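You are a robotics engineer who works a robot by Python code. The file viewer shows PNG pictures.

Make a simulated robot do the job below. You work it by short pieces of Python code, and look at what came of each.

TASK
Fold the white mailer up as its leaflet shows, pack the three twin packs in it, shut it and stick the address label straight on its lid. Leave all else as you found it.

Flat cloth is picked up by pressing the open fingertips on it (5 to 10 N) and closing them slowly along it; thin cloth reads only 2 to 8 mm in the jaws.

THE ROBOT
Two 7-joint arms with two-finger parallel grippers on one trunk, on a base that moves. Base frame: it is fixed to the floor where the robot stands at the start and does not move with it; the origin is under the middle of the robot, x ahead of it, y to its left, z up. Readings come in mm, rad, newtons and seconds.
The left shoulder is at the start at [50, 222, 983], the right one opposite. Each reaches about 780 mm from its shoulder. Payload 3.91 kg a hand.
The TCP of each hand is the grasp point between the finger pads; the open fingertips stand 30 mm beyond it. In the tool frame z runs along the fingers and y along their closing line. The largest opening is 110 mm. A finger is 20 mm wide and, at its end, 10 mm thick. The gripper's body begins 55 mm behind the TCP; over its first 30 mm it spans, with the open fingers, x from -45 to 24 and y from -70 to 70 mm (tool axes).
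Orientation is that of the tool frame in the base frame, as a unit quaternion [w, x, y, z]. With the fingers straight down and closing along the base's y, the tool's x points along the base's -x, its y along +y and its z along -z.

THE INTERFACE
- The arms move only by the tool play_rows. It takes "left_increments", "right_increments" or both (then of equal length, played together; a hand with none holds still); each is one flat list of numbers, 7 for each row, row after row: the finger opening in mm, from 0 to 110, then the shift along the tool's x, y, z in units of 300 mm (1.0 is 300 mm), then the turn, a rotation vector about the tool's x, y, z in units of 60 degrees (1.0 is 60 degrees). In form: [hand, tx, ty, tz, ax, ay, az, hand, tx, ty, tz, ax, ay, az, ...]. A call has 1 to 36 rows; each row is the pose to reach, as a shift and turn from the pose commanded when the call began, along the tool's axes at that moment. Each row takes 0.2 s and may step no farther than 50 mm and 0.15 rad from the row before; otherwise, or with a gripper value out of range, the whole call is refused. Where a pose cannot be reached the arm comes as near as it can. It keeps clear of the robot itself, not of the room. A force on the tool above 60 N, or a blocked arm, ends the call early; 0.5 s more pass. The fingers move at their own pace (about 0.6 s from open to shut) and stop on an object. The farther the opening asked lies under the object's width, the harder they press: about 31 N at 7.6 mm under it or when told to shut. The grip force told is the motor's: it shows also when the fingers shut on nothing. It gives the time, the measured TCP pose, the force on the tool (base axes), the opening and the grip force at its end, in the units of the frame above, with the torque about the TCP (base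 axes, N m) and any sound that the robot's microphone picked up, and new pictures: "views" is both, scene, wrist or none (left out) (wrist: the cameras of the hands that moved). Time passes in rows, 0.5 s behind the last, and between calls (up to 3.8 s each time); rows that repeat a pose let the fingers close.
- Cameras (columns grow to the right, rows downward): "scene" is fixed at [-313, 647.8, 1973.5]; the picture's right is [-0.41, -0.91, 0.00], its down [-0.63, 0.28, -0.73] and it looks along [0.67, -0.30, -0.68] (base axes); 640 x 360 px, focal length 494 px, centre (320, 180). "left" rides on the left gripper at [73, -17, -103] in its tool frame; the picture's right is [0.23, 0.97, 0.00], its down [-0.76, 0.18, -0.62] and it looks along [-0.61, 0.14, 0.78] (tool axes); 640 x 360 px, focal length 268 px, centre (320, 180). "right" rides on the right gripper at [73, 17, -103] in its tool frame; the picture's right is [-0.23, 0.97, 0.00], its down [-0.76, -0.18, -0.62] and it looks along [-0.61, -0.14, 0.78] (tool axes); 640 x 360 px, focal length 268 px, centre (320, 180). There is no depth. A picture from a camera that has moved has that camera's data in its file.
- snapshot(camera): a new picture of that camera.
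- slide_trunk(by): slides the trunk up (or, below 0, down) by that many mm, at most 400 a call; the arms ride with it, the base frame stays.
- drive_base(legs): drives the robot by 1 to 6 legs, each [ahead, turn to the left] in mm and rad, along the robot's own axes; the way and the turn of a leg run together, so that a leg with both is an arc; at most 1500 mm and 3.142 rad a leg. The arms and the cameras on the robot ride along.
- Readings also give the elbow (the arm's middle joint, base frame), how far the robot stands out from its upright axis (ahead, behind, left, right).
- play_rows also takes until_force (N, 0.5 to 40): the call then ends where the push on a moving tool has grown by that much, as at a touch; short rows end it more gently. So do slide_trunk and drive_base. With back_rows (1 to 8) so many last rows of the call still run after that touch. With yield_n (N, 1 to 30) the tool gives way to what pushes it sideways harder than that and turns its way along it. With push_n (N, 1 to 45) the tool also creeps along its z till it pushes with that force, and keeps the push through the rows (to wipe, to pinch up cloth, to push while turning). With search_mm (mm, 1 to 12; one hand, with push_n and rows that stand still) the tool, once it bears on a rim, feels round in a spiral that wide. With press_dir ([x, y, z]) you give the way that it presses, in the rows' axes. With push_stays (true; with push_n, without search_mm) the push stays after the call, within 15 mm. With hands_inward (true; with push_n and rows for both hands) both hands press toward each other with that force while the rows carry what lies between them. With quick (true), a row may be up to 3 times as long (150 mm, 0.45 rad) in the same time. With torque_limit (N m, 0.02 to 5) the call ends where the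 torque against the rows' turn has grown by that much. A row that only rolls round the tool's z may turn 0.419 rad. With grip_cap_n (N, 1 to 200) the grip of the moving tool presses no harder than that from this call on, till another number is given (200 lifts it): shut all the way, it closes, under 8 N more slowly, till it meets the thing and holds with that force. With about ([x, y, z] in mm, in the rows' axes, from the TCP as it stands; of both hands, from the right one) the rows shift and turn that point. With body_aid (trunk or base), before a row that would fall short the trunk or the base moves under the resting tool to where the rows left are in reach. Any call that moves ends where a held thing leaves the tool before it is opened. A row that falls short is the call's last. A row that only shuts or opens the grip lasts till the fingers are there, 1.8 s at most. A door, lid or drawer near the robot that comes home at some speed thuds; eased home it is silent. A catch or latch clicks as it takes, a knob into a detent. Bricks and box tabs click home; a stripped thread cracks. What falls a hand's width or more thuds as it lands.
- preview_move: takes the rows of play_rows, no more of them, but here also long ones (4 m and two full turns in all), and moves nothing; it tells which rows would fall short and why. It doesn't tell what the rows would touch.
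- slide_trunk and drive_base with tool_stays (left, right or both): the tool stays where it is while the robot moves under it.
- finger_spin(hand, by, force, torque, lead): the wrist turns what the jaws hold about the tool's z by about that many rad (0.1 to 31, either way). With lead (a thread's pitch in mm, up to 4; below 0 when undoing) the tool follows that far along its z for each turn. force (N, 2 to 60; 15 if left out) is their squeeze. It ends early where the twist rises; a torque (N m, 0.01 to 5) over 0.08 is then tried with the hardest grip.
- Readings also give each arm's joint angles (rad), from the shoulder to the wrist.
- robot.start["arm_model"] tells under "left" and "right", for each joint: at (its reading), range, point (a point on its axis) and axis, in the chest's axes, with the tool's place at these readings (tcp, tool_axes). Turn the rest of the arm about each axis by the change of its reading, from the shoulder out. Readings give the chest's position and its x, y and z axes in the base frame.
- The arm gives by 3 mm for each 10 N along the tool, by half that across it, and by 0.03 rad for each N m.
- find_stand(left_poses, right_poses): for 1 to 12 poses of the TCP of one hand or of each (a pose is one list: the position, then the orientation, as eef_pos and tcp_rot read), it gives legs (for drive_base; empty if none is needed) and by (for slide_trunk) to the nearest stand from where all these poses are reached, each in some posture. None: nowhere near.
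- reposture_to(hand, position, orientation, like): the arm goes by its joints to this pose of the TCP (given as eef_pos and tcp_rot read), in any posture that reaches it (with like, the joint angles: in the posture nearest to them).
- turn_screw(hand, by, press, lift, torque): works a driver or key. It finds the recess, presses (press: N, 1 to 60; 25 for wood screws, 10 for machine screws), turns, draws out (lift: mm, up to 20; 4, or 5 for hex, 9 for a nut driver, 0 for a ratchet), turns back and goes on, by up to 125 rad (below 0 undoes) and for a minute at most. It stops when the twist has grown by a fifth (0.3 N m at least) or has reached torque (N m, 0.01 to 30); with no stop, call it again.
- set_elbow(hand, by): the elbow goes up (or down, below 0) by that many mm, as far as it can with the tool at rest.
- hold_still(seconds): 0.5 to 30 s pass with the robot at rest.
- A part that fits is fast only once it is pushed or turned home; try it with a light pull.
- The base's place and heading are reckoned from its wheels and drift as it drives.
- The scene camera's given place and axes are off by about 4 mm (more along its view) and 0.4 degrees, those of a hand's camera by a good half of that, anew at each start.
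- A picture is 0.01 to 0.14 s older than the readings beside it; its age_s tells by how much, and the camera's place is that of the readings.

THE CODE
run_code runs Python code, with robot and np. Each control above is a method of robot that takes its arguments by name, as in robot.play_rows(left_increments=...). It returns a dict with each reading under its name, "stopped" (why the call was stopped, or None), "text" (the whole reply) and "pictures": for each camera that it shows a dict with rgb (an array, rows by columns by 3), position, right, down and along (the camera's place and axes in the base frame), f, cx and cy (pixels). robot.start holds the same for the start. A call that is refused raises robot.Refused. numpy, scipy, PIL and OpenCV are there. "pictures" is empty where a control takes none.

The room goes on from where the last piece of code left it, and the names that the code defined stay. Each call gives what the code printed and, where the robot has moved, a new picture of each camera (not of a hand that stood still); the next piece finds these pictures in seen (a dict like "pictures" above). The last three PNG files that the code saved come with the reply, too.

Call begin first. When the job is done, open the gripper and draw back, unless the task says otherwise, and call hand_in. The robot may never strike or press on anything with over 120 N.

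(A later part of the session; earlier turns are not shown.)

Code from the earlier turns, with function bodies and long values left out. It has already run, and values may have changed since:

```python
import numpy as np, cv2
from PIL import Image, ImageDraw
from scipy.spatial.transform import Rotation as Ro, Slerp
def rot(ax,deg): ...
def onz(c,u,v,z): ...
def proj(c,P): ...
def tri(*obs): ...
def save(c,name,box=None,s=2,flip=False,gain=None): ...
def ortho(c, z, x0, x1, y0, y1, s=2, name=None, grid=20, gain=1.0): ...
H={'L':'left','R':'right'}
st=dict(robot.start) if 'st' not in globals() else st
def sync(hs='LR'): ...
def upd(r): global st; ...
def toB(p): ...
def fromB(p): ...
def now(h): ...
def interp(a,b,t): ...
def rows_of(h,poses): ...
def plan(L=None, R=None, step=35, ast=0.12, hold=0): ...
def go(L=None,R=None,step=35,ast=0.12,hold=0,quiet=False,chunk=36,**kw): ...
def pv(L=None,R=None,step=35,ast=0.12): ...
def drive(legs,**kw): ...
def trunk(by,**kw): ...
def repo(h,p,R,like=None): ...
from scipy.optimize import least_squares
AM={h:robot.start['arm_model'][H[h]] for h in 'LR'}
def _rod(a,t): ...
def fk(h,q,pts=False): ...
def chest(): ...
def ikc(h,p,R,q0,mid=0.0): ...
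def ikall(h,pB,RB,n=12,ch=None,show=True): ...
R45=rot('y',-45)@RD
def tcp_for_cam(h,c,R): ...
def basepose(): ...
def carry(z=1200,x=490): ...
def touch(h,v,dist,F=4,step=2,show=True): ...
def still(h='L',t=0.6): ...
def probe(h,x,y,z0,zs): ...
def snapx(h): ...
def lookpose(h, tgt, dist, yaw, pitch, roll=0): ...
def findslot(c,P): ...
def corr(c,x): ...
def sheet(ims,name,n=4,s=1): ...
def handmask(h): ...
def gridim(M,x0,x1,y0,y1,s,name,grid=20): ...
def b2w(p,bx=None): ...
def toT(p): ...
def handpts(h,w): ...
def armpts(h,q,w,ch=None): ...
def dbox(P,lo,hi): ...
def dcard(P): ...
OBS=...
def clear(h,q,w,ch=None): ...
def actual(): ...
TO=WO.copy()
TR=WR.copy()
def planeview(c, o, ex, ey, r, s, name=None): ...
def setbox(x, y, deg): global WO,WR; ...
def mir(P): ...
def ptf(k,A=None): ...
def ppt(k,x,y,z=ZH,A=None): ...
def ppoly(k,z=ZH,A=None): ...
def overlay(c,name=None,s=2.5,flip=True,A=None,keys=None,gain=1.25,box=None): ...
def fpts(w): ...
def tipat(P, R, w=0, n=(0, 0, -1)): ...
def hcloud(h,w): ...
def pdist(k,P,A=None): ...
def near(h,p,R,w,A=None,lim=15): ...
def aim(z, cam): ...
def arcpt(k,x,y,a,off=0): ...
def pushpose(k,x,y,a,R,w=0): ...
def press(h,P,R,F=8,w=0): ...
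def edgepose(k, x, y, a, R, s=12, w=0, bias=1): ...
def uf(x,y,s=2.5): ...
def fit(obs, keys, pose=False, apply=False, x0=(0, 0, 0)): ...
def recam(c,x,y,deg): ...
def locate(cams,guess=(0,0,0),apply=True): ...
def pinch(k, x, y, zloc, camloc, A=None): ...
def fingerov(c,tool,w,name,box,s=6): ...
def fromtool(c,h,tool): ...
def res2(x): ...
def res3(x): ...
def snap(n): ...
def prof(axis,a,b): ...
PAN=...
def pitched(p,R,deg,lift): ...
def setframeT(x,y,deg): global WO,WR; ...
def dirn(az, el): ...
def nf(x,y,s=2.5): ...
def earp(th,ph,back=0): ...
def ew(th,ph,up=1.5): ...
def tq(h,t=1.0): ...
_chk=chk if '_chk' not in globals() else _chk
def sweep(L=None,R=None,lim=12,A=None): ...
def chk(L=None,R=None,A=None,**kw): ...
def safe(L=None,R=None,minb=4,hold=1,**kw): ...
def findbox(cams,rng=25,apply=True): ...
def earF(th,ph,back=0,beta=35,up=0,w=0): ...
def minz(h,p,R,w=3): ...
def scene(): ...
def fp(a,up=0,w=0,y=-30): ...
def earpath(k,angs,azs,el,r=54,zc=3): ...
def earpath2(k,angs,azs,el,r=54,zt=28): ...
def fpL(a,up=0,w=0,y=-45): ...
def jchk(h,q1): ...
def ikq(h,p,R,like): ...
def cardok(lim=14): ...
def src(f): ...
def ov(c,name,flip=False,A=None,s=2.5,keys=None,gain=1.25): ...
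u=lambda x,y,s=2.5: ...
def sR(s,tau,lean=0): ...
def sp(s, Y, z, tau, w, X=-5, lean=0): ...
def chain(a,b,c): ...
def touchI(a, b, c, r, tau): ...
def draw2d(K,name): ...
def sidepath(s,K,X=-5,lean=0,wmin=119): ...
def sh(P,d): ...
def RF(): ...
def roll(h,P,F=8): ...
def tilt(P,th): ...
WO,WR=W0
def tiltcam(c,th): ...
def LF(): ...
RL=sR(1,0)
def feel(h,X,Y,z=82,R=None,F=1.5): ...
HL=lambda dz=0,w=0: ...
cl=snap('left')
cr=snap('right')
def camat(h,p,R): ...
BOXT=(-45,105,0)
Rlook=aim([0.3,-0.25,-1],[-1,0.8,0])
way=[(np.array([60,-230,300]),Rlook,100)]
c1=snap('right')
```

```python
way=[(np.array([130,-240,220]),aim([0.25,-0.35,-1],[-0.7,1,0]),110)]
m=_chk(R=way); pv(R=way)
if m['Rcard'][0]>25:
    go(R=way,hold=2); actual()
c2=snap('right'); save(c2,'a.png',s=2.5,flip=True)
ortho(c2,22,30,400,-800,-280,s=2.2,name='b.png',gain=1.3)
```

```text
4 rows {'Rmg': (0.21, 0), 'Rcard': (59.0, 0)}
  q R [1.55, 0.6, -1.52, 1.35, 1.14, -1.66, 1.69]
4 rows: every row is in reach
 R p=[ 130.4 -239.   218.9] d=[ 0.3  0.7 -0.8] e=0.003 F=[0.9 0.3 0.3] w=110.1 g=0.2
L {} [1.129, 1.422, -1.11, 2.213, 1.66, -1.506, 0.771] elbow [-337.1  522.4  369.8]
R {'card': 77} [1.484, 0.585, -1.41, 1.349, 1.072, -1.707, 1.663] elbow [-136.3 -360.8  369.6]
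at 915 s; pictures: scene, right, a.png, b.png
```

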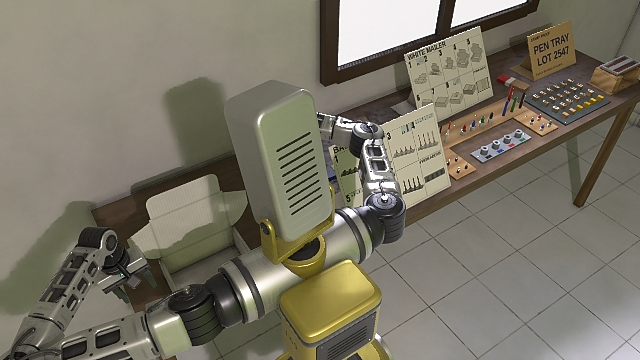

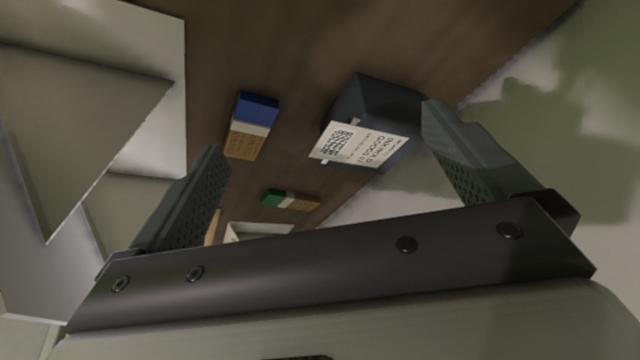

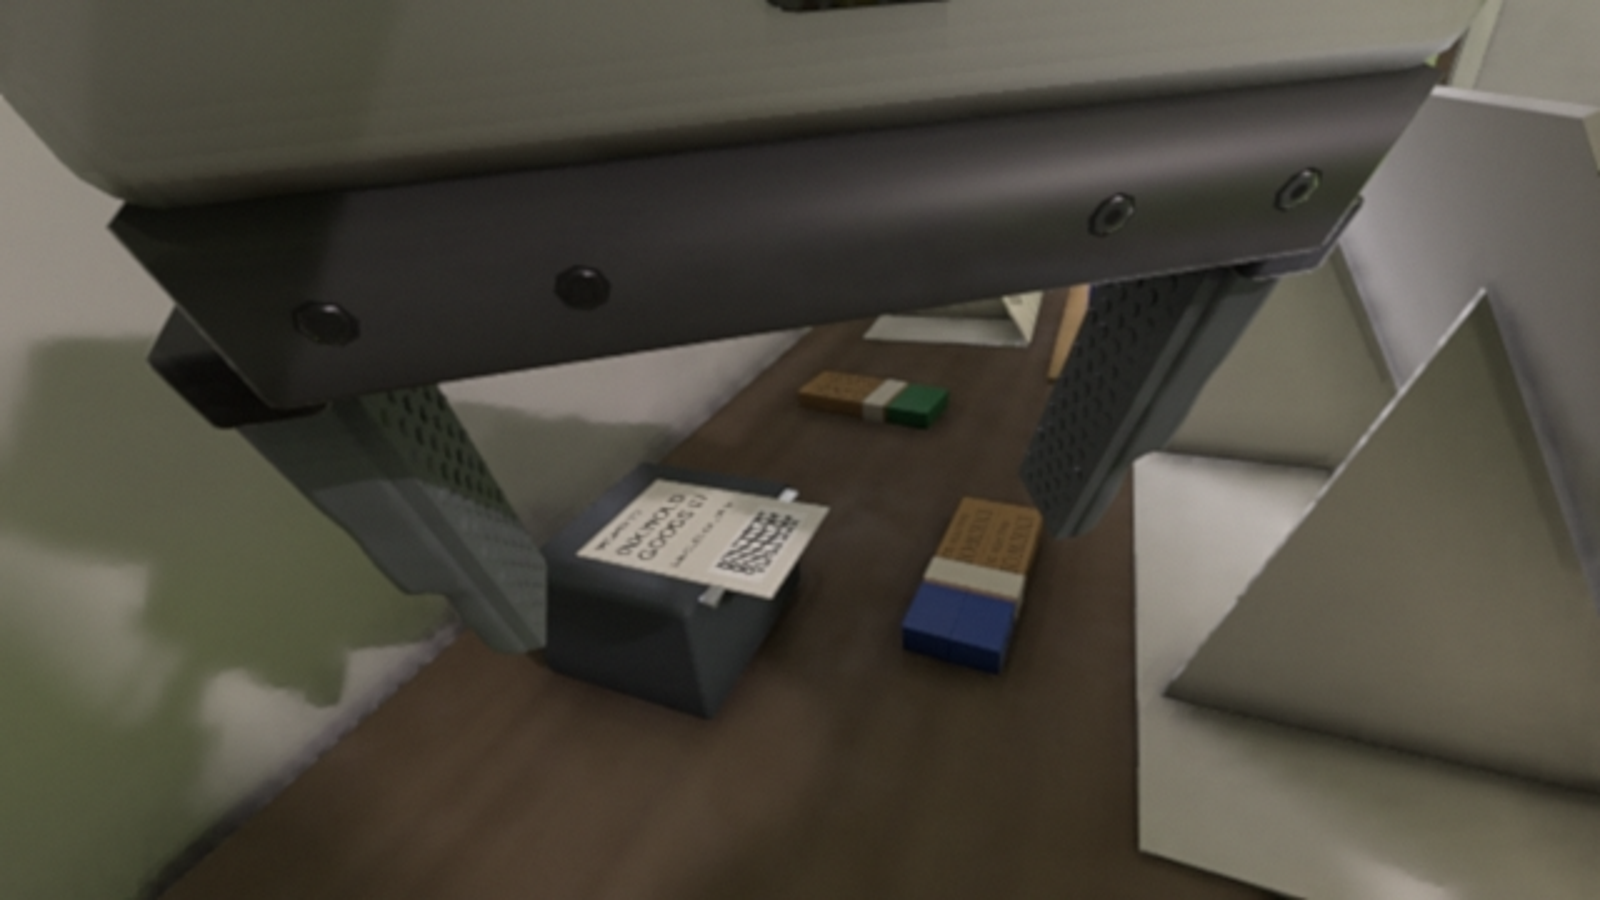

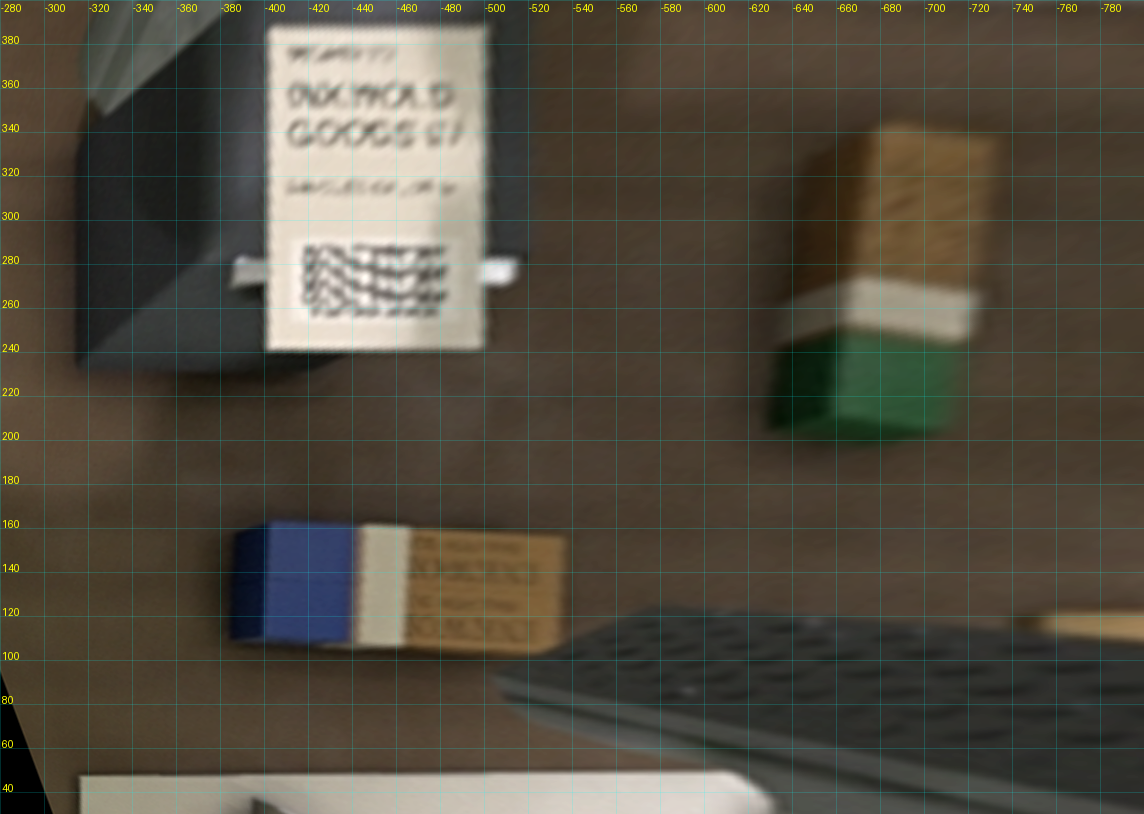

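```python
def T2(a,b): 
    P,e=tri((c1,*uf(*a)),(c2,*uf(*b))); return P.round(1).tolist(),e
print('label far-left',T2((638,556),(577,553)));print('label far-right',T2((717,503),(659,479)))
print('label near-right',T2((836,558),(831,507)));print('label near-left',T2((761,628),(773,598)))
print('disp bottom FL',T2((716,700),(711,717)),'top FL',T2((699,626),(682,607)),'bar L',T2((718,615),(712,598)),'bar R',T2((811,539),(789,495)))
print('blue top',T2((880,663),(902,626)),T2((950,700),(1000,641)),T2((985,559),(965,498)),'bot',T2((950,721),(1000,673)))
print('green',T2((880,425),(799,391)),T2((911,406),(827,371)),T2((986,466),(926,412)))
for nm,uv in (('blue',[(902,626),(1000,641),(965,498),(1042,509)]),('green',[(799,391),(827,371),(926,412),(949,391)])):
    print(nm,[onz(c2,*uf(*q),22).round(1).tolist() for q in uv])
print('card corner',T2((1217,471),(1585,115)) , onz(c2,*uf(1140,850),2))
```

```text
label far-left ([318.2, -343.5, 82.6], [0.1, 0.1])
label far-right ([317.7, -419.2, 82.2], [0.0, 0.0])
label near-right ([204.8, -417.5, 82.5], [0.2, 0.2])
label near-left ([204.7, -342.8, 81.6], [0.3, 0.3])
disp bottom FL ([244.8, -330.2, 1.8], [0.2, 0.2]) top FL ([241.8, -325.9, 78.7], [2.6, 2.6]) bar L ([233.1, -335.7, 80.9], [0.3, 0.3]) bar R ([235.2, -428.8, 77.9], [0.4, 0.4])
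blue top ([164.1, -406.5, 18.9], [0.5, 0.5]) ([110.9, -401.7, 27.0], [0.6, 0.6]) ([156.7, -546.0, 14.8], [0.0, 0.0]) bot ([110.7, -403.6, 3.9], [0.6, 0.6])
green ([340.6, -676.5, 23.6], [0.5, 0.5]) ([331.6, -726.6, 25.4], [0.8, 0.8]) ([214.5, -667.6, 18.4], [0.3, 0.3])
blue [[162.7, -402.8, 22.0], [111.8, -407.5, 22.0], [154.7, -535.3, 22.0], [104.1, -535.0, 22.0]]
green [[342.8, -680.5, 22.0], [333.8, -732.8, 22.0], [213.0, -660.9, 22.0], [203.1, -707.9, 22.0]]
card corner ([3.9, -328.8, 265.9], [0.1, 0.1]) [  44.3 -329.7    2. ]
at 915 s; pictures: none, as the robot has not moved
```

```python
go(R=(np.array([-60,-215,330]),sR(-1,0),60),hold=0,quiet=True); cardok()
Rl=aim([-0.15,-0.25,-1],[0.25,1,0])
way=[(np.array([-160,380,170]),aim([0,0,-1],[-1,1,0]),110),(np.array([-200,380,70]),Rl,110)]
m=_chk(L=way); r=pv(L=way)
if 'every row' in r['text']:
    go(L=way,hold=2)
b1=snap('left'); save(b1,'a.png',s=2.5,flip=True)
print(toB([*st['robot x, y, heading'][:2],0]),toB(st['chest position']))
```

```text
card 89
16 rows {'Lmg': (0.22, 6), 'LtableF': (43.0, 15)}
  q L [0.8, 1.67, -1.37, 2.11, 1.64, -1.09, -1.45]
16 rows: every row is in reach
 L p=[-200.9  379.5   70.4] d=[-0.6 -0.3  0.3] e=0.003 F=[ 0.4  0.5 -0.2] w=110.0 g=0.0
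[-445.9   12.5 -780. ] [-444.5   10.1  388.4]
at 921 s; pictures: scene, right, left, a.png
```

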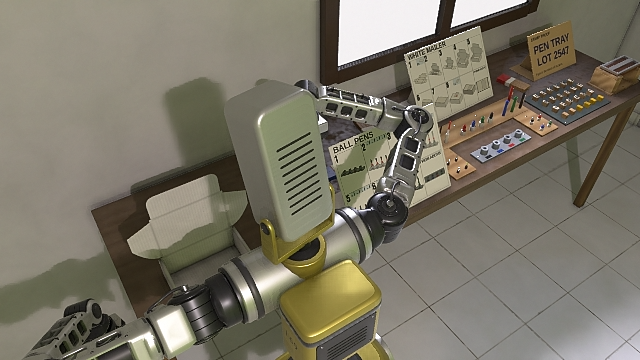

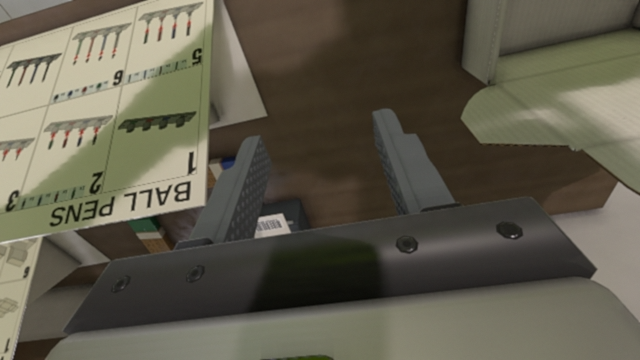

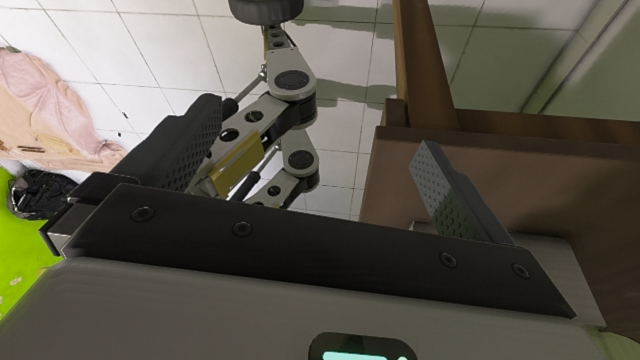

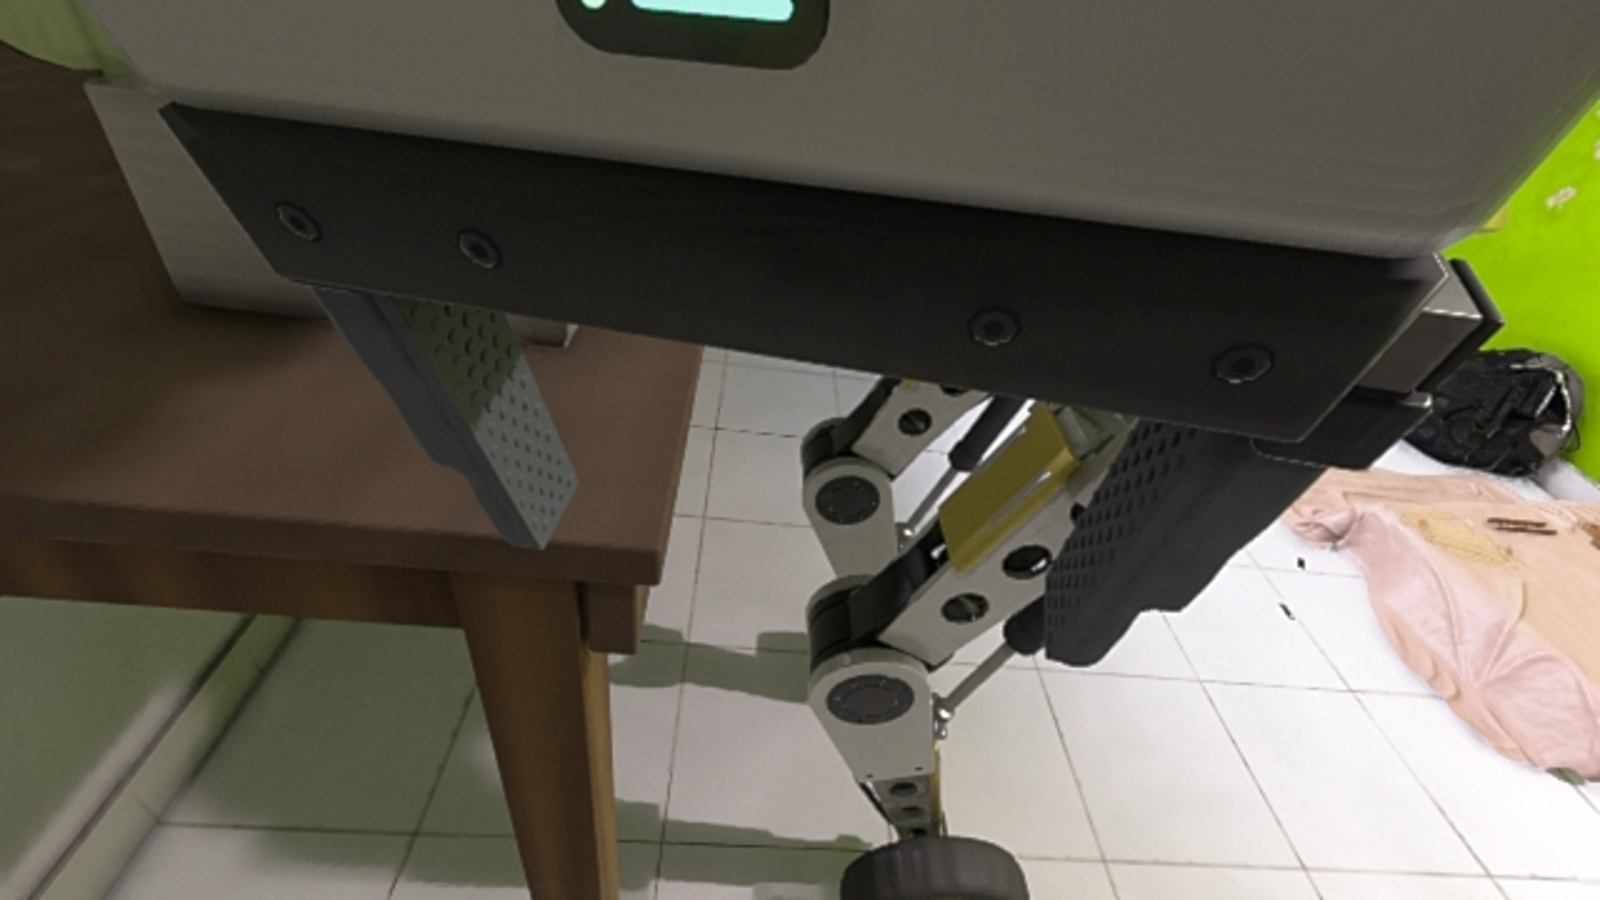

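```python
way=[(np.array([-220,390,70]),aim([-0.15,-1,-0.55],[0,0,-1]),110)]
m=_chk(L=way); r=pv(L=way)
if 'every row' in r['text']:
    go(L=way,hold=2)
b2=snap('left')
im=cv2.resize(b2['rgb'],None,fx=2.5,fy=2.5,interpolation=cv2.INTER_CUBIC)
for X in (-400,-350,-300,-250):
    P=np.array([(X,100,z) for z in np.linspace(-500,300,30)]); cv2.polylines(im,[(proj(b2,P)*2.5).round().astype(np.int32)],False,(255,0,0),1,cv2.LINE_AA)
for z in (-300,-200,-100,0,100):
    P=np.array([(X,100,z) for X in np.linspace(-500,-170,30)]); cv2.polylines(im,[(proj(b2,P)*2.5).round().astype(np.int32)],False,(0,0,255) if z else (0,255,255),1,cv2.LINE_AA)
Image.fromarray(im[::-1,::-1].copy()).save('a.png')
```

```text
7 rows {'Lmg': (0.16, 6), 'LtableF': (46.0, 0)}
  q L [0.71, 1.59, -1.56, 1.57, 2.7, -1.31, -2.4]
7 rows: every row is in reach
 L p=[-219.5  389.8   71.7] d=[ 0.4 -0.1  1.2] e=0.001 F=[ 0.3  0.2 -0.5] w=110.0 g=0.0
at 923 s; pictures: scene, left, a.png
```

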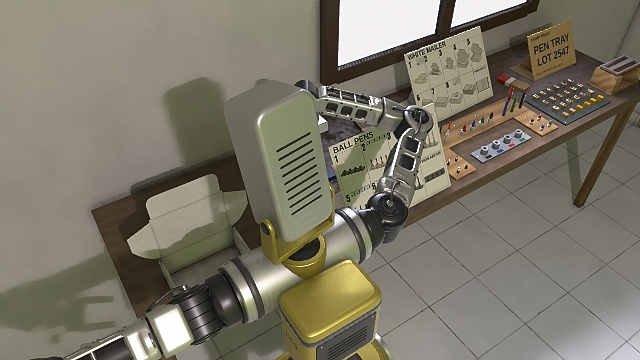

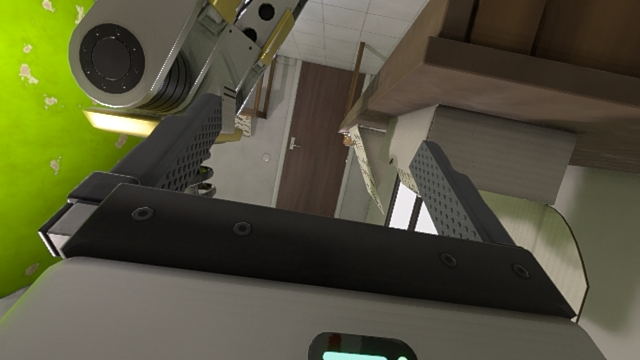

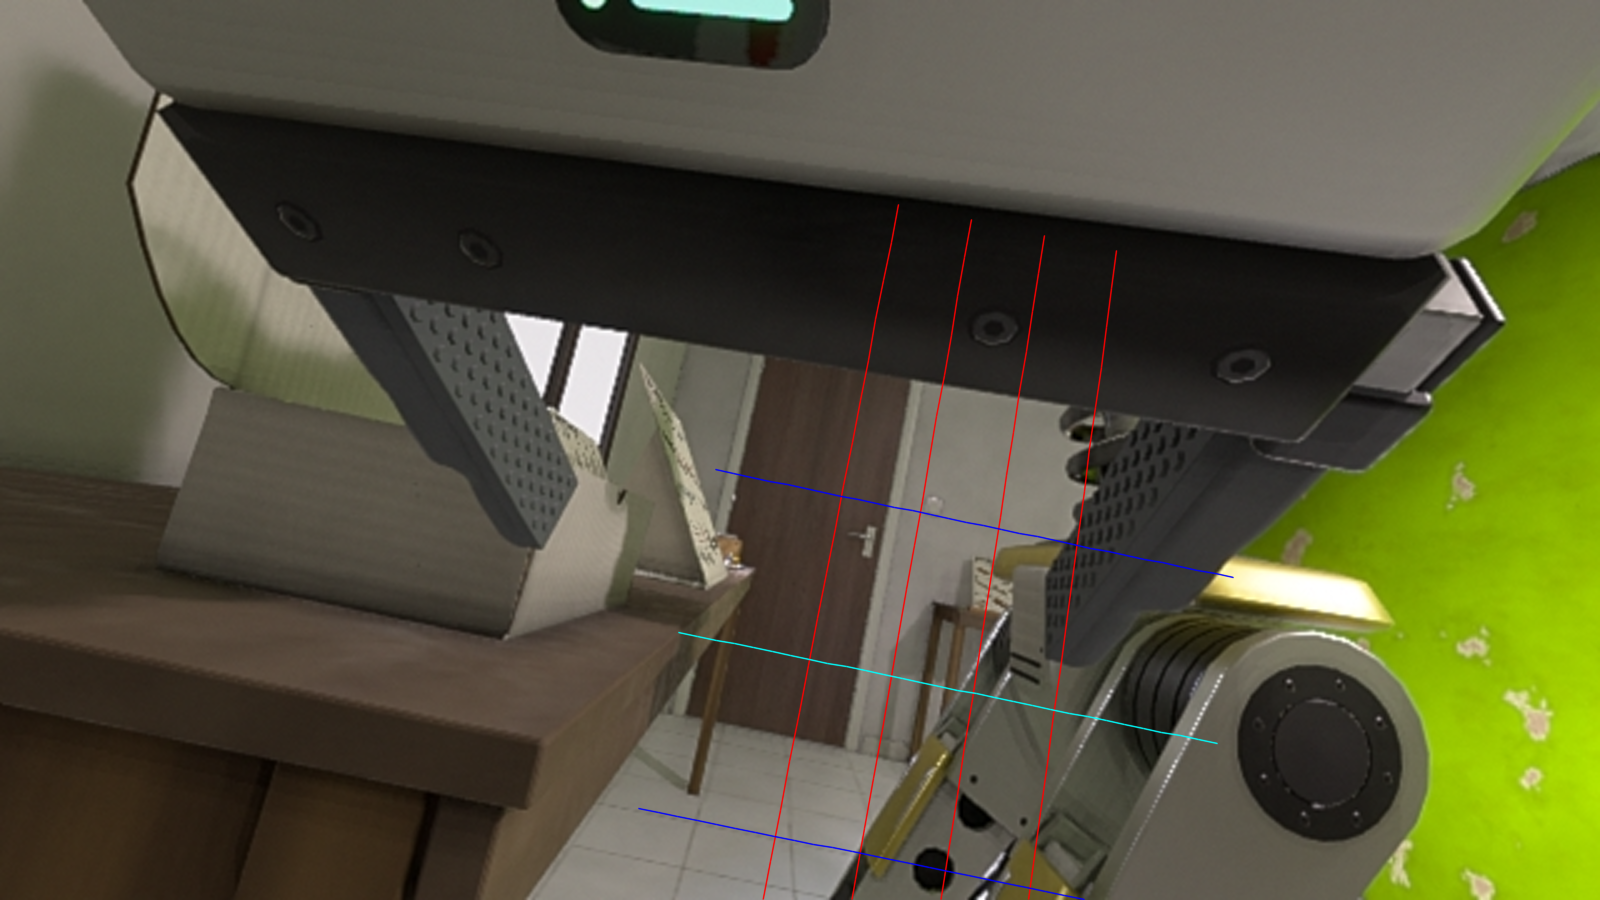

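```python
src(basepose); print(R45)
def boxchk(L=None,R=None):
    # sweep against the box, with the work frame = table frame
    global WO,WR
    out=plan(L,R,15,0.1); W0=(WO.copy(),WR.copy()); setframeT(*BOXT); res={}
    for h in out:
        for i,(p,Rr,w) in enumerate(out[h]):
            for k,v in near(h,toB(p),WR.T@Rr,w,None,30).items():
                res[h+' '+k]=min(v,res.get(h+' '+k,999))
    WO,WR=W0; print('  box:',res); return res
way=[(np.array([-200,390,120]),Rl,110),(np.array([-140,380,250]),aim([0,0,-1],[-1,1,0]),110),(np.array([-60,300,380]),aim([0.5,0,-1],[-1,0,0]),110)]
m=_chk(L=way); boxchk(L=way); r=pv(L=way)
if 'every row' in r['text']:
    go(L=way,hold=1)
    go(R=(np.array([-30,-215,390]),aim([0.5,0,-1],[-1,0,0]),110)); cardok()
    trunk(40); carry(1230,470); actual(); print(st['stands out'])
```

```text
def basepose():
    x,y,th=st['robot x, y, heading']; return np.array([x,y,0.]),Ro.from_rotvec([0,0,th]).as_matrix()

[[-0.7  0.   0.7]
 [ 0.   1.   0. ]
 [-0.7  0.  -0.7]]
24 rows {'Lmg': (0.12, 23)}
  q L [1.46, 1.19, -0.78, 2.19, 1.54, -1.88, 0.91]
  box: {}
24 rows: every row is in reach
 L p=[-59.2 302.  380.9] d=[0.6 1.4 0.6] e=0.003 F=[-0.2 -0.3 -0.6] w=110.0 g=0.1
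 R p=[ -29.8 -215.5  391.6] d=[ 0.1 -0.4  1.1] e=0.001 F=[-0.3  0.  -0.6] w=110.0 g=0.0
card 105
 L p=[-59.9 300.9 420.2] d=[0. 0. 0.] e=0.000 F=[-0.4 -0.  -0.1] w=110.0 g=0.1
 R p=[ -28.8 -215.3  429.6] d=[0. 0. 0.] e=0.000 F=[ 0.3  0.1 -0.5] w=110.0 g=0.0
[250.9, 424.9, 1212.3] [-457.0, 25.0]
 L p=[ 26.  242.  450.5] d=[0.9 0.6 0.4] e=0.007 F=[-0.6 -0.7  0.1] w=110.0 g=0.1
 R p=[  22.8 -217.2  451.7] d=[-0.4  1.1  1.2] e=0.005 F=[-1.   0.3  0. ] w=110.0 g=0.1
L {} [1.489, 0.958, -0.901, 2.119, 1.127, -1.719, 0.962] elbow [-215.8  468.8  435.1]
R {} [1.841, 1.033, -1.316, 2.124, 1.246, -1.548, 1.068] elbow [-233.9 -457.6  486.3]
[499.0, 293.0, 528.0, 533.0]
at 932 s; pictures: scene, right, left
```

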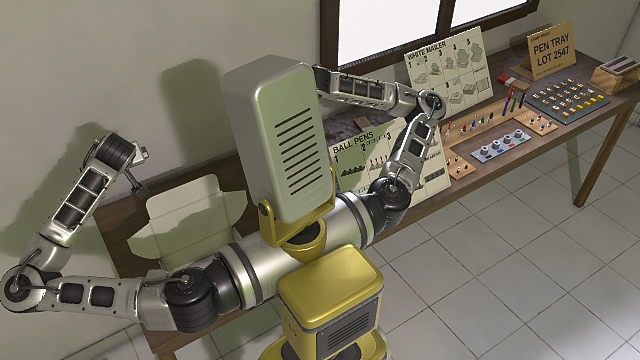

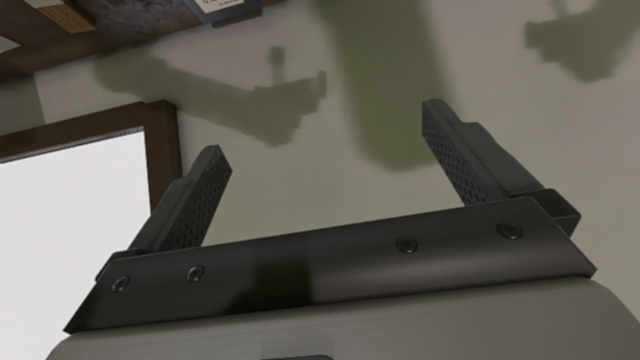

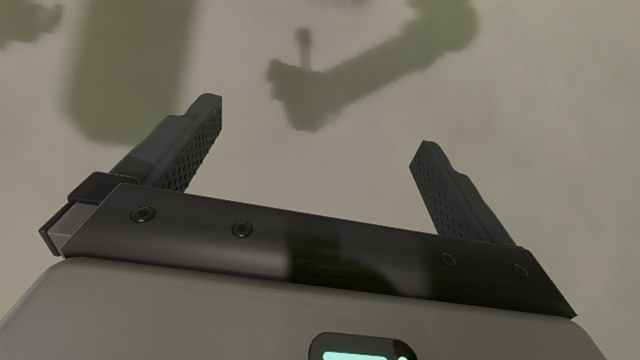

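```python
def rposeT():
    x,y,th=st['robot x, y, heading']; p=toT(np.array([x,y,0.])); return np.array([p[0],p[1],np.degrees(th-np.arctan2(TR[1,0],TR[0,0]))])
def wrap(a): return (a+180)%360-180
def turnto(deg):
    d=wrap(deg-rposeT()[2])
    if abs(d)>0.4: r=upd(robot.drive_base(legs=[[0,float(np.radians(d))]])); chkstop(r)
def ahead(d):
    if abs(d)>2: r=upd(robot.drive_base(legs=[[float(d),0]])); chkstop(r)
def chkstop(r):
    sync()
    if r.get('stopped') or 'heard' in r: print(r.get('stopped'),r.get('heard'))
    if r.get('stopped'): raise RuntimeError('drive stopped')
def goto(X,Y,xb=-600,head=0):
    x,y,h=rposeT(); ahead((xb-x)/np.cos(np.radians(h)))
    x,y,h=rposeT(); turnto(90*np.sign(Y-y)); x,y,h=rposeT(); ahead(abs(Y-y))
    turnto(head); x,y,h=rposeT(); ahead(X-x); print('at',rposeT(),st['clock'])
print(rposeT())
goto(-445,-370)
cs=scene(); save(cs,'a.png',s=2)
```

```text
[-445.9   12.5   -0.2]
at [-444.5 -373.4   -2.3] 946.4
at 946 s; pictures: scene, right, left, a.png
```

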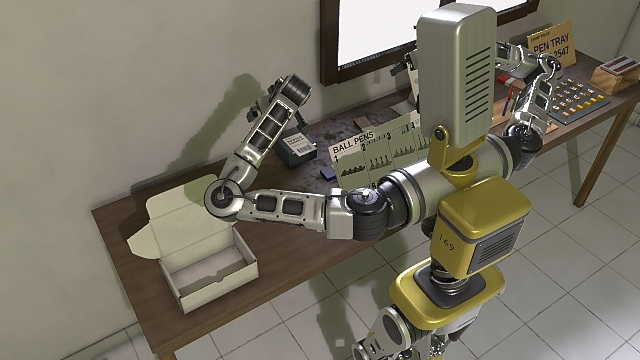

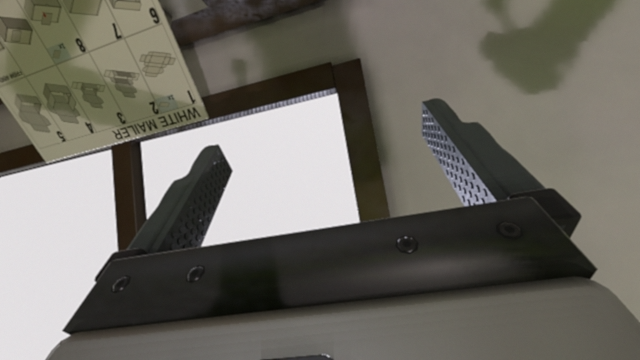

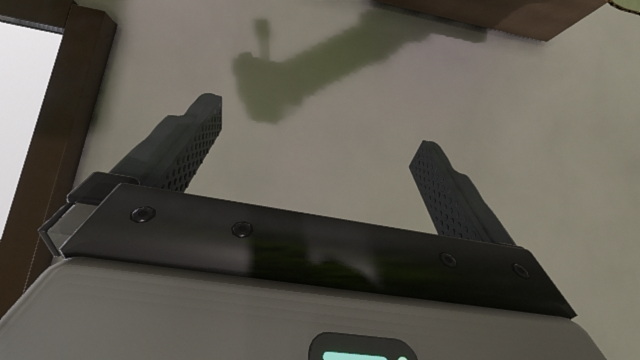

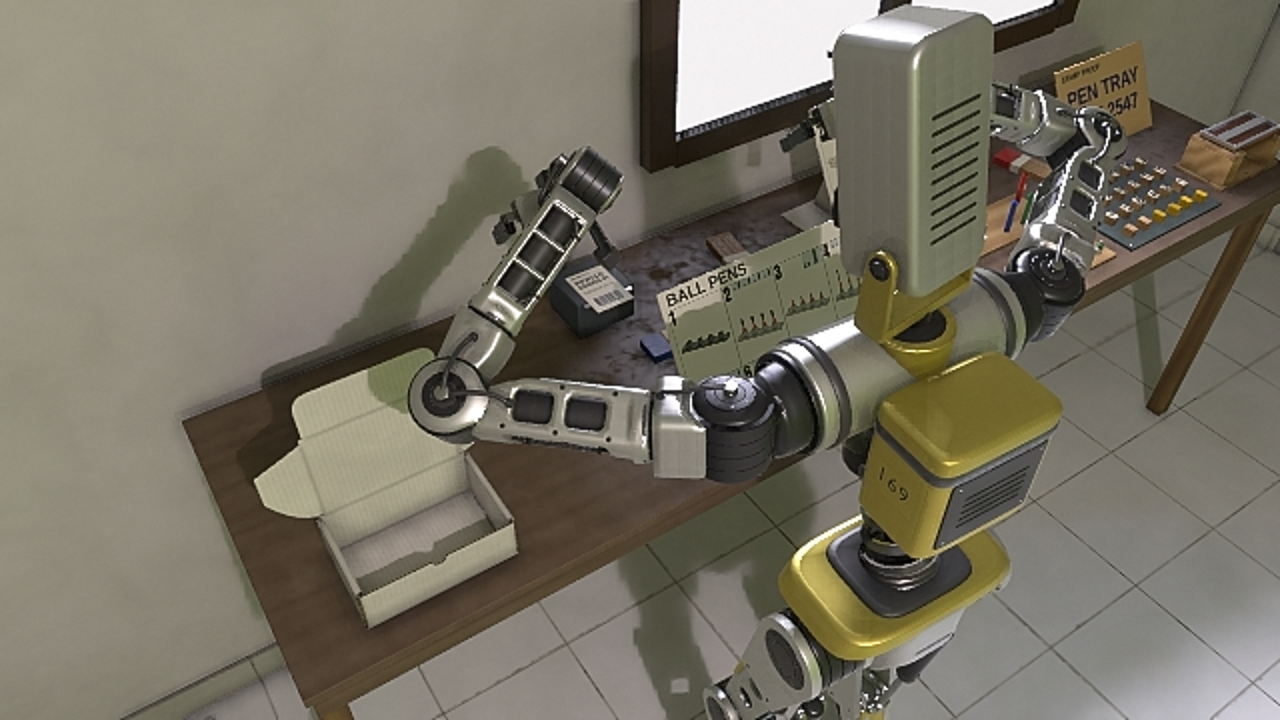

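```python
OBS['disp']=([204,-437,0],[370,-325,85])
OBS['lid']=([22,-70,0],[55,280,300]); OBS['boxb']=([-125,-13,0],[30,223,82])
OBS['leaf']=([180,-1310,0],[330,-860,262])
Rlook=aim([0.25,-0.2,-1],[-1,0.8,0])
way=[(np.array([60,-230,330]),Rlook,110)]
m=_chk(L=way); r=pv(L=way)
go(L=way,hold=2); actual()
c1=snap('left'); save(c1,'a.png',s=2.5,flip=True)
```

```text
7 rows {'Lmg': (0.33, 0)}
  q L [1.47, 0.76, -1.19, 1.74, 1.45, -1.6, 0.31]
7 rows: every row is in reach
 L p=[  60.6 -227.1  330.6] d=[0.4 2.  0.4] e=0.003 F=[-0.2  0.4 -0.1] w=110.0 g=0.0
L {'card': 62} [1.367, 0.724, -1.038, 1.737, 1.381, -1.688, 0.295] elbow [-142.2   16.3  397.9]
R {} [1.84, 1.035, -1.314, 2.126, 1.244, -1.548, 1.066] elbow [-258.3 -852.2  485.6]
at 948 s; pictures: scene, left, a.png
```

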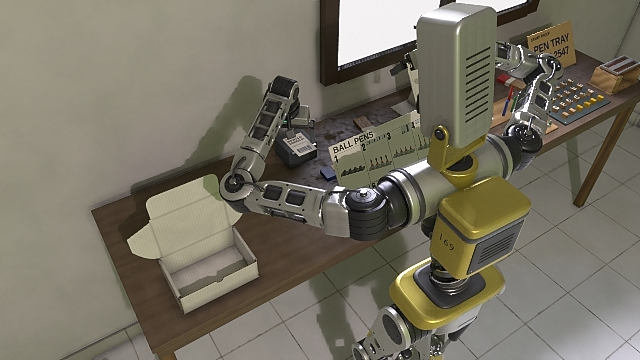

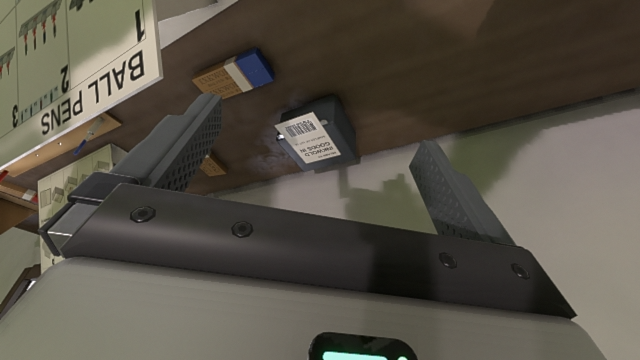

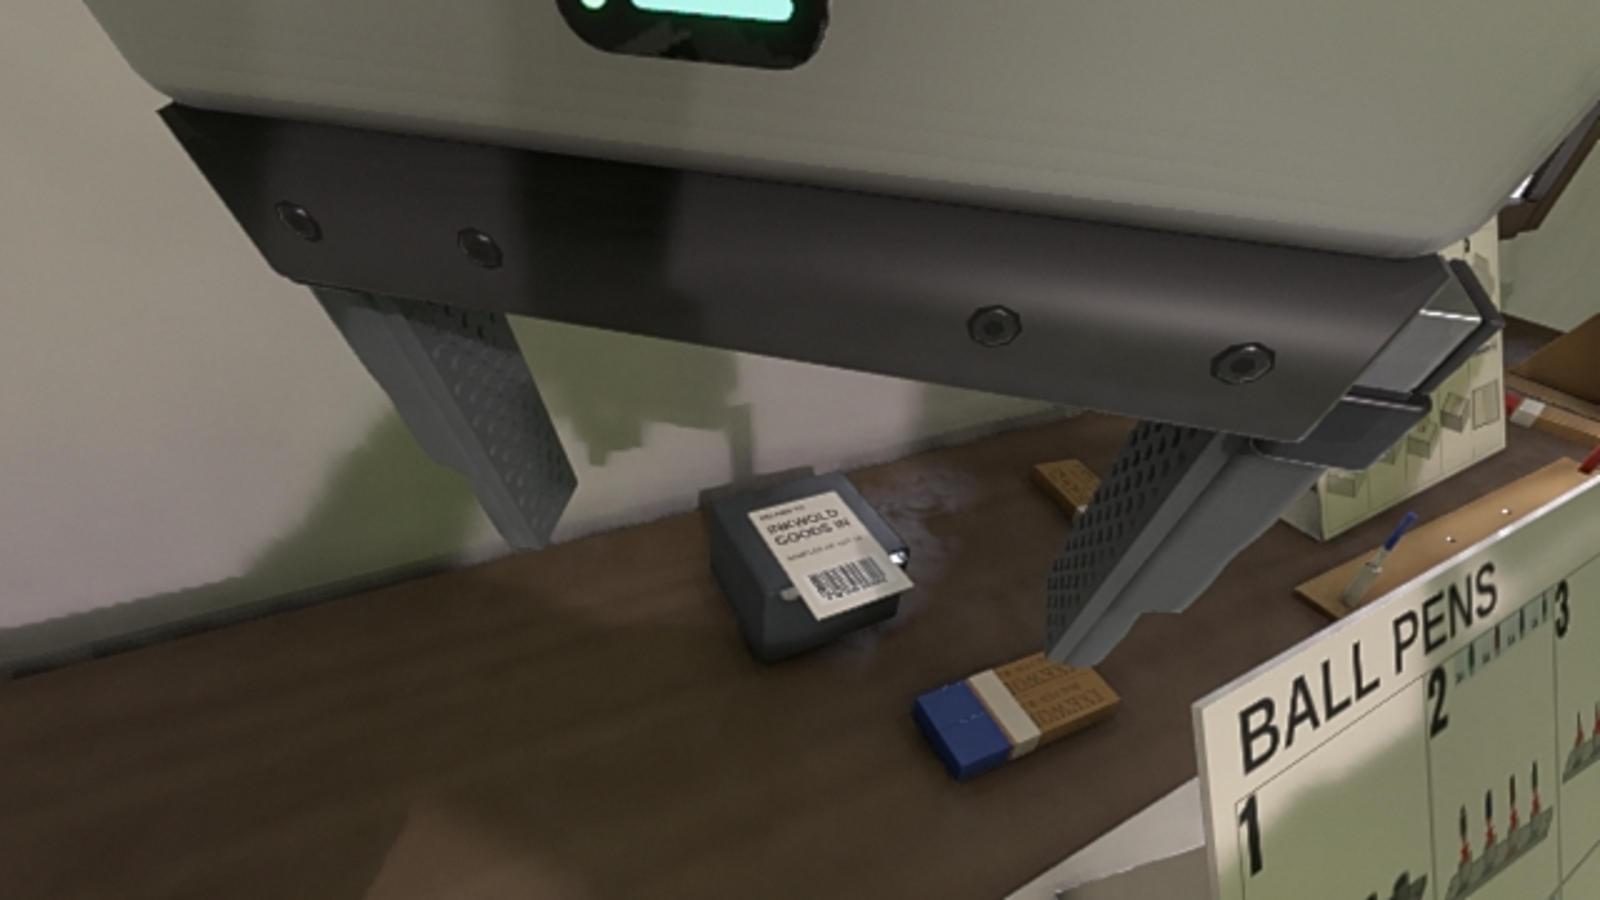

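```python
KP=dict(lFL=(318,-343.3,82.3),lFR=(317.7,-418.8,82.3),lNR=(204.8,-418,82.3),lNL=(204.8,-342.8,82.3),card=(3.9,-328.8,265.9))
def reloc(obs,apply=True):
    # obs: (cam in table frame, uv, point in table frame)
    global TO,TR
    f=lambda x:np.concatenate([proj(c,b2w(np.array(P,float),x))-uv for c,uv,P in obs])
    s=least_squares(f,np.zeros(3)); print('shift',s.x.round(2).tolist(),'res',s.fun.round(1).tolist())
    if apply:
        TO=TO+TR@np.array([s.x[0],s.x[1],0]); TR=TR@rot('z',s.x[2]); setframeT(0,0,0); print('robot',rposeT())
    return s.x
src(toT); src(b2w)
x=reloc([(c1,uf(747,513),KP['lFL']),(c1,uf(835,491),KP['lFR']),(c1,uf(914,586),KP['lNR']),(c1,uf(817,620),KP['lNL']),(c1,uf(1194,705),KP['card'])])
c1=snap('left'); ortho(c1,22,60,240,-580,-360,s=5,name='a.png',gain=1.3,grid=10)
```

```text
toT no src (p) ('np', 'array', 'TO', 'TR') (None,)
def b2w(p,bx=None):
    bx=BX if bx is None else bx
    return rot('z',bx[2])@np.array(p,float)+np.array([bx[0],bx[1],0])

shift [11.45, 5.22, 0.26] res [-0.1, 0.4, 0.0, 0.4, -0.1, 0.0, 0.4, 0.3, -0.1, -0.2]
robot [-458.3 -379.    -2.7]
at 948 s; pictures: a.png
```

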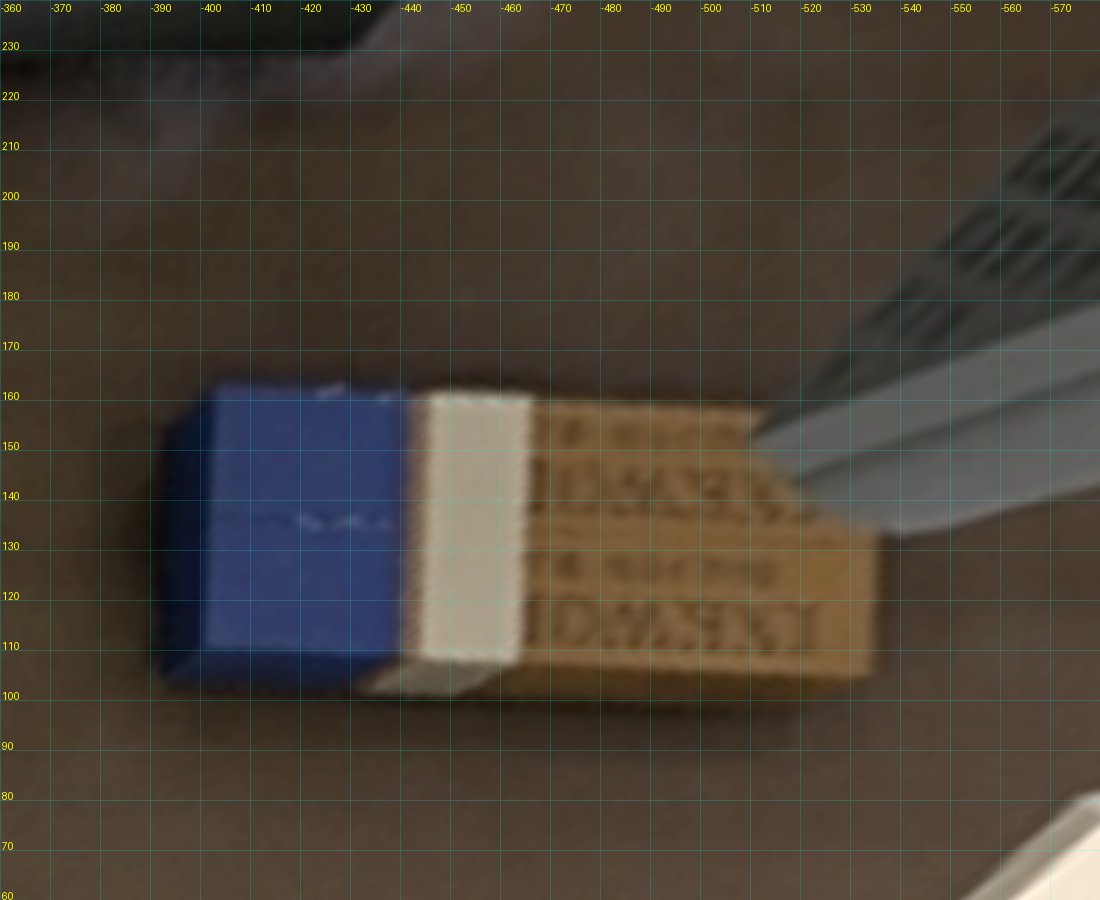

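```python
go(L=(np.array([20,-200,400]),Rlook,110),quiet=True)
t0=st['clock']; turnto(0); ahead(-352-rposeT()[0]); print(rposeT(),st['clock']-t0)
def graspR(ang,lean,side=1):
    # long axis at ang (deg from +X); camera and lean toward side*axis
    a=np.array([np.cos(np.radians(ang)),np.sin(np.radians(ang)),0])*side
    return aim(-np.array([0,0,1.])*np.cos(np.radians(lean))-a*np.sin(np.radians(lean)),a)
Rb=graspR(87.4,10); Pb=np.array([134.2,-467,0])
def gp(P,R,ztip,w): return (tipat(np.array([P[0],P[1],0])+R[:,2]/R[2,2]*(ztip-11)*1.0+[0,0,11],R,w),R,w)
way=[(np.array([125,-300,300]),Rb,80),gp(Pb,Rb,130,80),gp(Pb,Rb,5,72)]
print([w[0] for w in way]); m=_chk(L=way); r=pv(L=way)
```

```text
[-353.6 -380.    -0.5] 2.5
[array([ 125, -300,  300]), array([ 135.4, -440.8,  161.3]), array([ 134.4, -462.9,   36.3])]
19 rows {'Lmg': (0.24, 0), 'Lcard': (4.0, 18), 'LtableF': (5.0, 18), 'Ldisp': (1.0, 18), 'Llid': (43.0, 12)}
  q L [1.14, -0.13, -1.62, 0.78, 1.37, -1.14, -0.69]
19 rows: every row is in reach
at 952 s; pictures: scene, right, left
```

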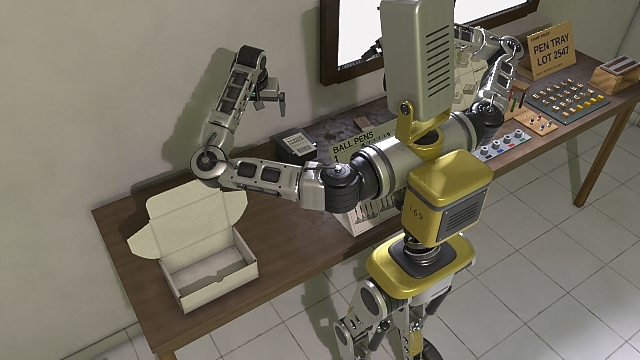

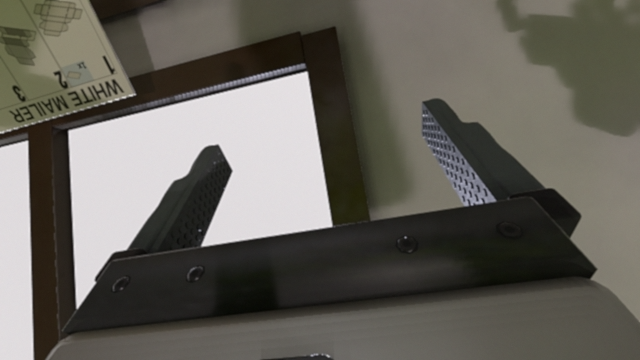

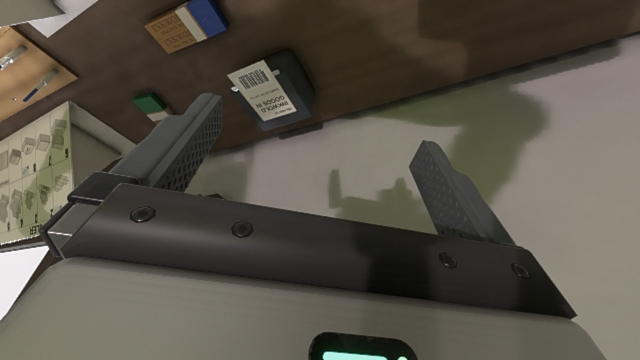

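```python
def swivel(h,p,R,w,ch=None,q0=None,n=9,show=True):
    # sweep the arm's free joint and tell the clearances
    cp,cR=ch or chest(); pc=cR.T@(fromB(p)-cp); Rc=cR.T@WR@R
    q,e,ea=ikc(h,pc,Rc,np.array(q0 if q0 is not None else st[H[h]+'_joint angles']),mid=0.004); m=AM[h]; lo,hi=m['range'][:,0]+0.03,m['range'][:,1]-0.03
    out=[]
    for dq in np.linspace(-1.0,1.0,n):
        def f(x):
            pp,RR=fk(h,x); return np.r_[(pp-pc)/5,Ro.from_matrix(Rc.T@RR).as_rotvec()*40,3*(x[2]-q[2]-dq)]
        s=least_squares(f,np.clip(q,lo+1e-3,hi-1e-3),bounds=(lo,hi),max_nfev=60); x=s.x
        if np.linalg.norm(fk(h,x)[0]-pc)>2: continue
        o,_=clear(h,x,w,(cp,cR)); el=toT(cp+cR@fk(h,x,True)[2][3]); out.append((x,o,el))
        if show: print('  el',el.round(),'mg %.2f'%np.minimum(x-m['range'][:,0],m['range'][:,1]-x).min(),{k:round(float(v)) for k,v in o.items() if v<80 and k!='tableF'},np.round(x,2).tolist())
    return out
OBS['disp']=([240,-437,0],[370,-325,85]); OBS['label']=([204,-419,78],[245,-342,86])
cp,cR=chest()
for lean,Y,dx in ((10,-470,0),(10,-470,25),(14,-475,25)):
    R_=graspR(87.4,lean); P=gp([134.2,Y,0],R_,6,72); print(lean,Y,dx); swivel('L',*P,ch=(cp+TR@np.array([dx,0,20]),cR),q0=[1.14,-0.13,-1.62,0.78,1.37,-1.14,-0.69],n=7)
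```

```text
10 -470 0
  el [ -30. -266.  391.] mg 0.03 {'card': 19, 'disp': 34, 'label': 17} [1.4, -0.33, -2.54, 0.68, 2.43, -0.79, -0.88]
  el [ -28. -250.  375.] mg 0.14 {'card': 16, 'disp': 34, 'label': 17} [1.33, -0.26, -2.28, 0.68, 2.1, -0.86, -0.79]
  el [ -32. -235.  350.] mg 0.20 {'card': 8, 'disp': 34, 'label': 17} [1.22, -0.2, -1.95, 0.68, 1.71, -0.98, -0.74]
  el [ -43. -229.  324.] mg 0.23 {'card': -3, 'disp': 34, 'label': 17} [1.1, -0.17, -1.61, 0.68, 1.36, -1.11, -0.74]
  el [ -58. -232.  299.] mg 0.21 {'card': -13, 'disp': 34, 'label': 17} [0.98, -0.19, -1.28, 0.68, 1.03, -1.23, -0.79]
  el [ -76. -245.  280.] mg 0.16 {'card': -22, 'disp': 34, 'label': 17} [0.87, -0.24, -0.95, 0.68, 0.7, -1.32, -0.88]
  el [ -95. -265.  269.] mg 0.07 {'card': -36, 'disp': 34, 'label': 17} [0.78, -0.33, -0.61, 0.68, 0.36, -1.39, -0.99]
10 -470 25
  el [   2. -258.  411.] mg 0.03 {'card': 34, 'disp': 34, 'label': 17} [1.47, -0.31, -2.54, 0.88, 2.37, -0.69, -0.75]
  el [   5. -238.  392.] mg 0.18 {'card': 34, 'disp': 34, 'label': 17} [1.39, -0.22, -2.31, 0.88, 2.05, -0.78, -0.64]
  el [   0. -215.  357.] mg 0.27 {'card': 25, 'disp': 34, 'label': 17} [1.25, -0.13, -1.98, 0.88, 1.65, -0.95, -0.58]
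  el [ -14. -205.  320.] mg 0.31 {'card': 16, 'disp': 34, 'lid': 75, 'label': 17} [1.1, -0.09, -1.65, 0.88, 1.31, -1.11, -0.6]
  el [ -36. -209.  286.] mg 0.29 {'card': 2, 'disp': 34, 'label': 17} [0.94, -0.11, -1.31, 0.88, 0.99, -1.26, -0.67]
  el [ -62. -226.  259.] mg 0.23 {'card': -14, 'disp': 34, 'label': 17} [0.79, -0.18, -0.98, 0.88, 0.67, -1.39, -0.79]
  el [ -90. -254.  243.] mg 0.11 {'card': -29, 'disp': 34, 'label': 17} [0.66, -0.29, -0.65, 0.88, 0.33, -1.47, -0.94]
14 -475 25
  el [   4. -251.  412.] mg 0.03 {'card': 35, 'disp': 34, 'label': 17} [1.48, -0.28, -2.54, 0.91, 2.44, -0.62, -0.81]
  el [   7. -227.  390.] mg 0.22 {'card': 35, 'disp': 34, 'label': 17} [1.39, -0.19, -2.29, 0.91, 2.07, -0.73, -0.68]
  el [   1. -205.  354.] mg 0.30 {'card': 27, 'disp': 34, 'label': 17} [1.24, -0.1, -1.96, 0.91, 1.67, -0.89, -0.61]
  el [ -15. -196.  316.] mg 0.34 {'card': 18, 'disp': 34, 'lid': 66, 'label': 17} [1.08, -0.06, -1.62, 0.91, 1.33, -1.06, -0.62]
  el [ -38. -201.  281.] mg 0.32 {'card': 4, 'disp': 34, 'lid': 78, 'label': 17} [0.92, -0.08, -1.29, 0.91, 1.02, -1.22, -0.7]
  el [ -65. -219.  253.] mg 0.25 {'card': -14, 'disp': 34, 'label': 17} [0.77, -0.15, -0.96, 0.91, 0.7, -1.35, -0.81]
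  el [ -93. -249.  238.] mg 0.13 {'card': -31, 'disp': 34, 'label': 17} [0.64, -0.27, -0.62, 0.91, 0.37, -1.44, -0.97]
at 952 s; pictures: none, as the robot has not moved
```

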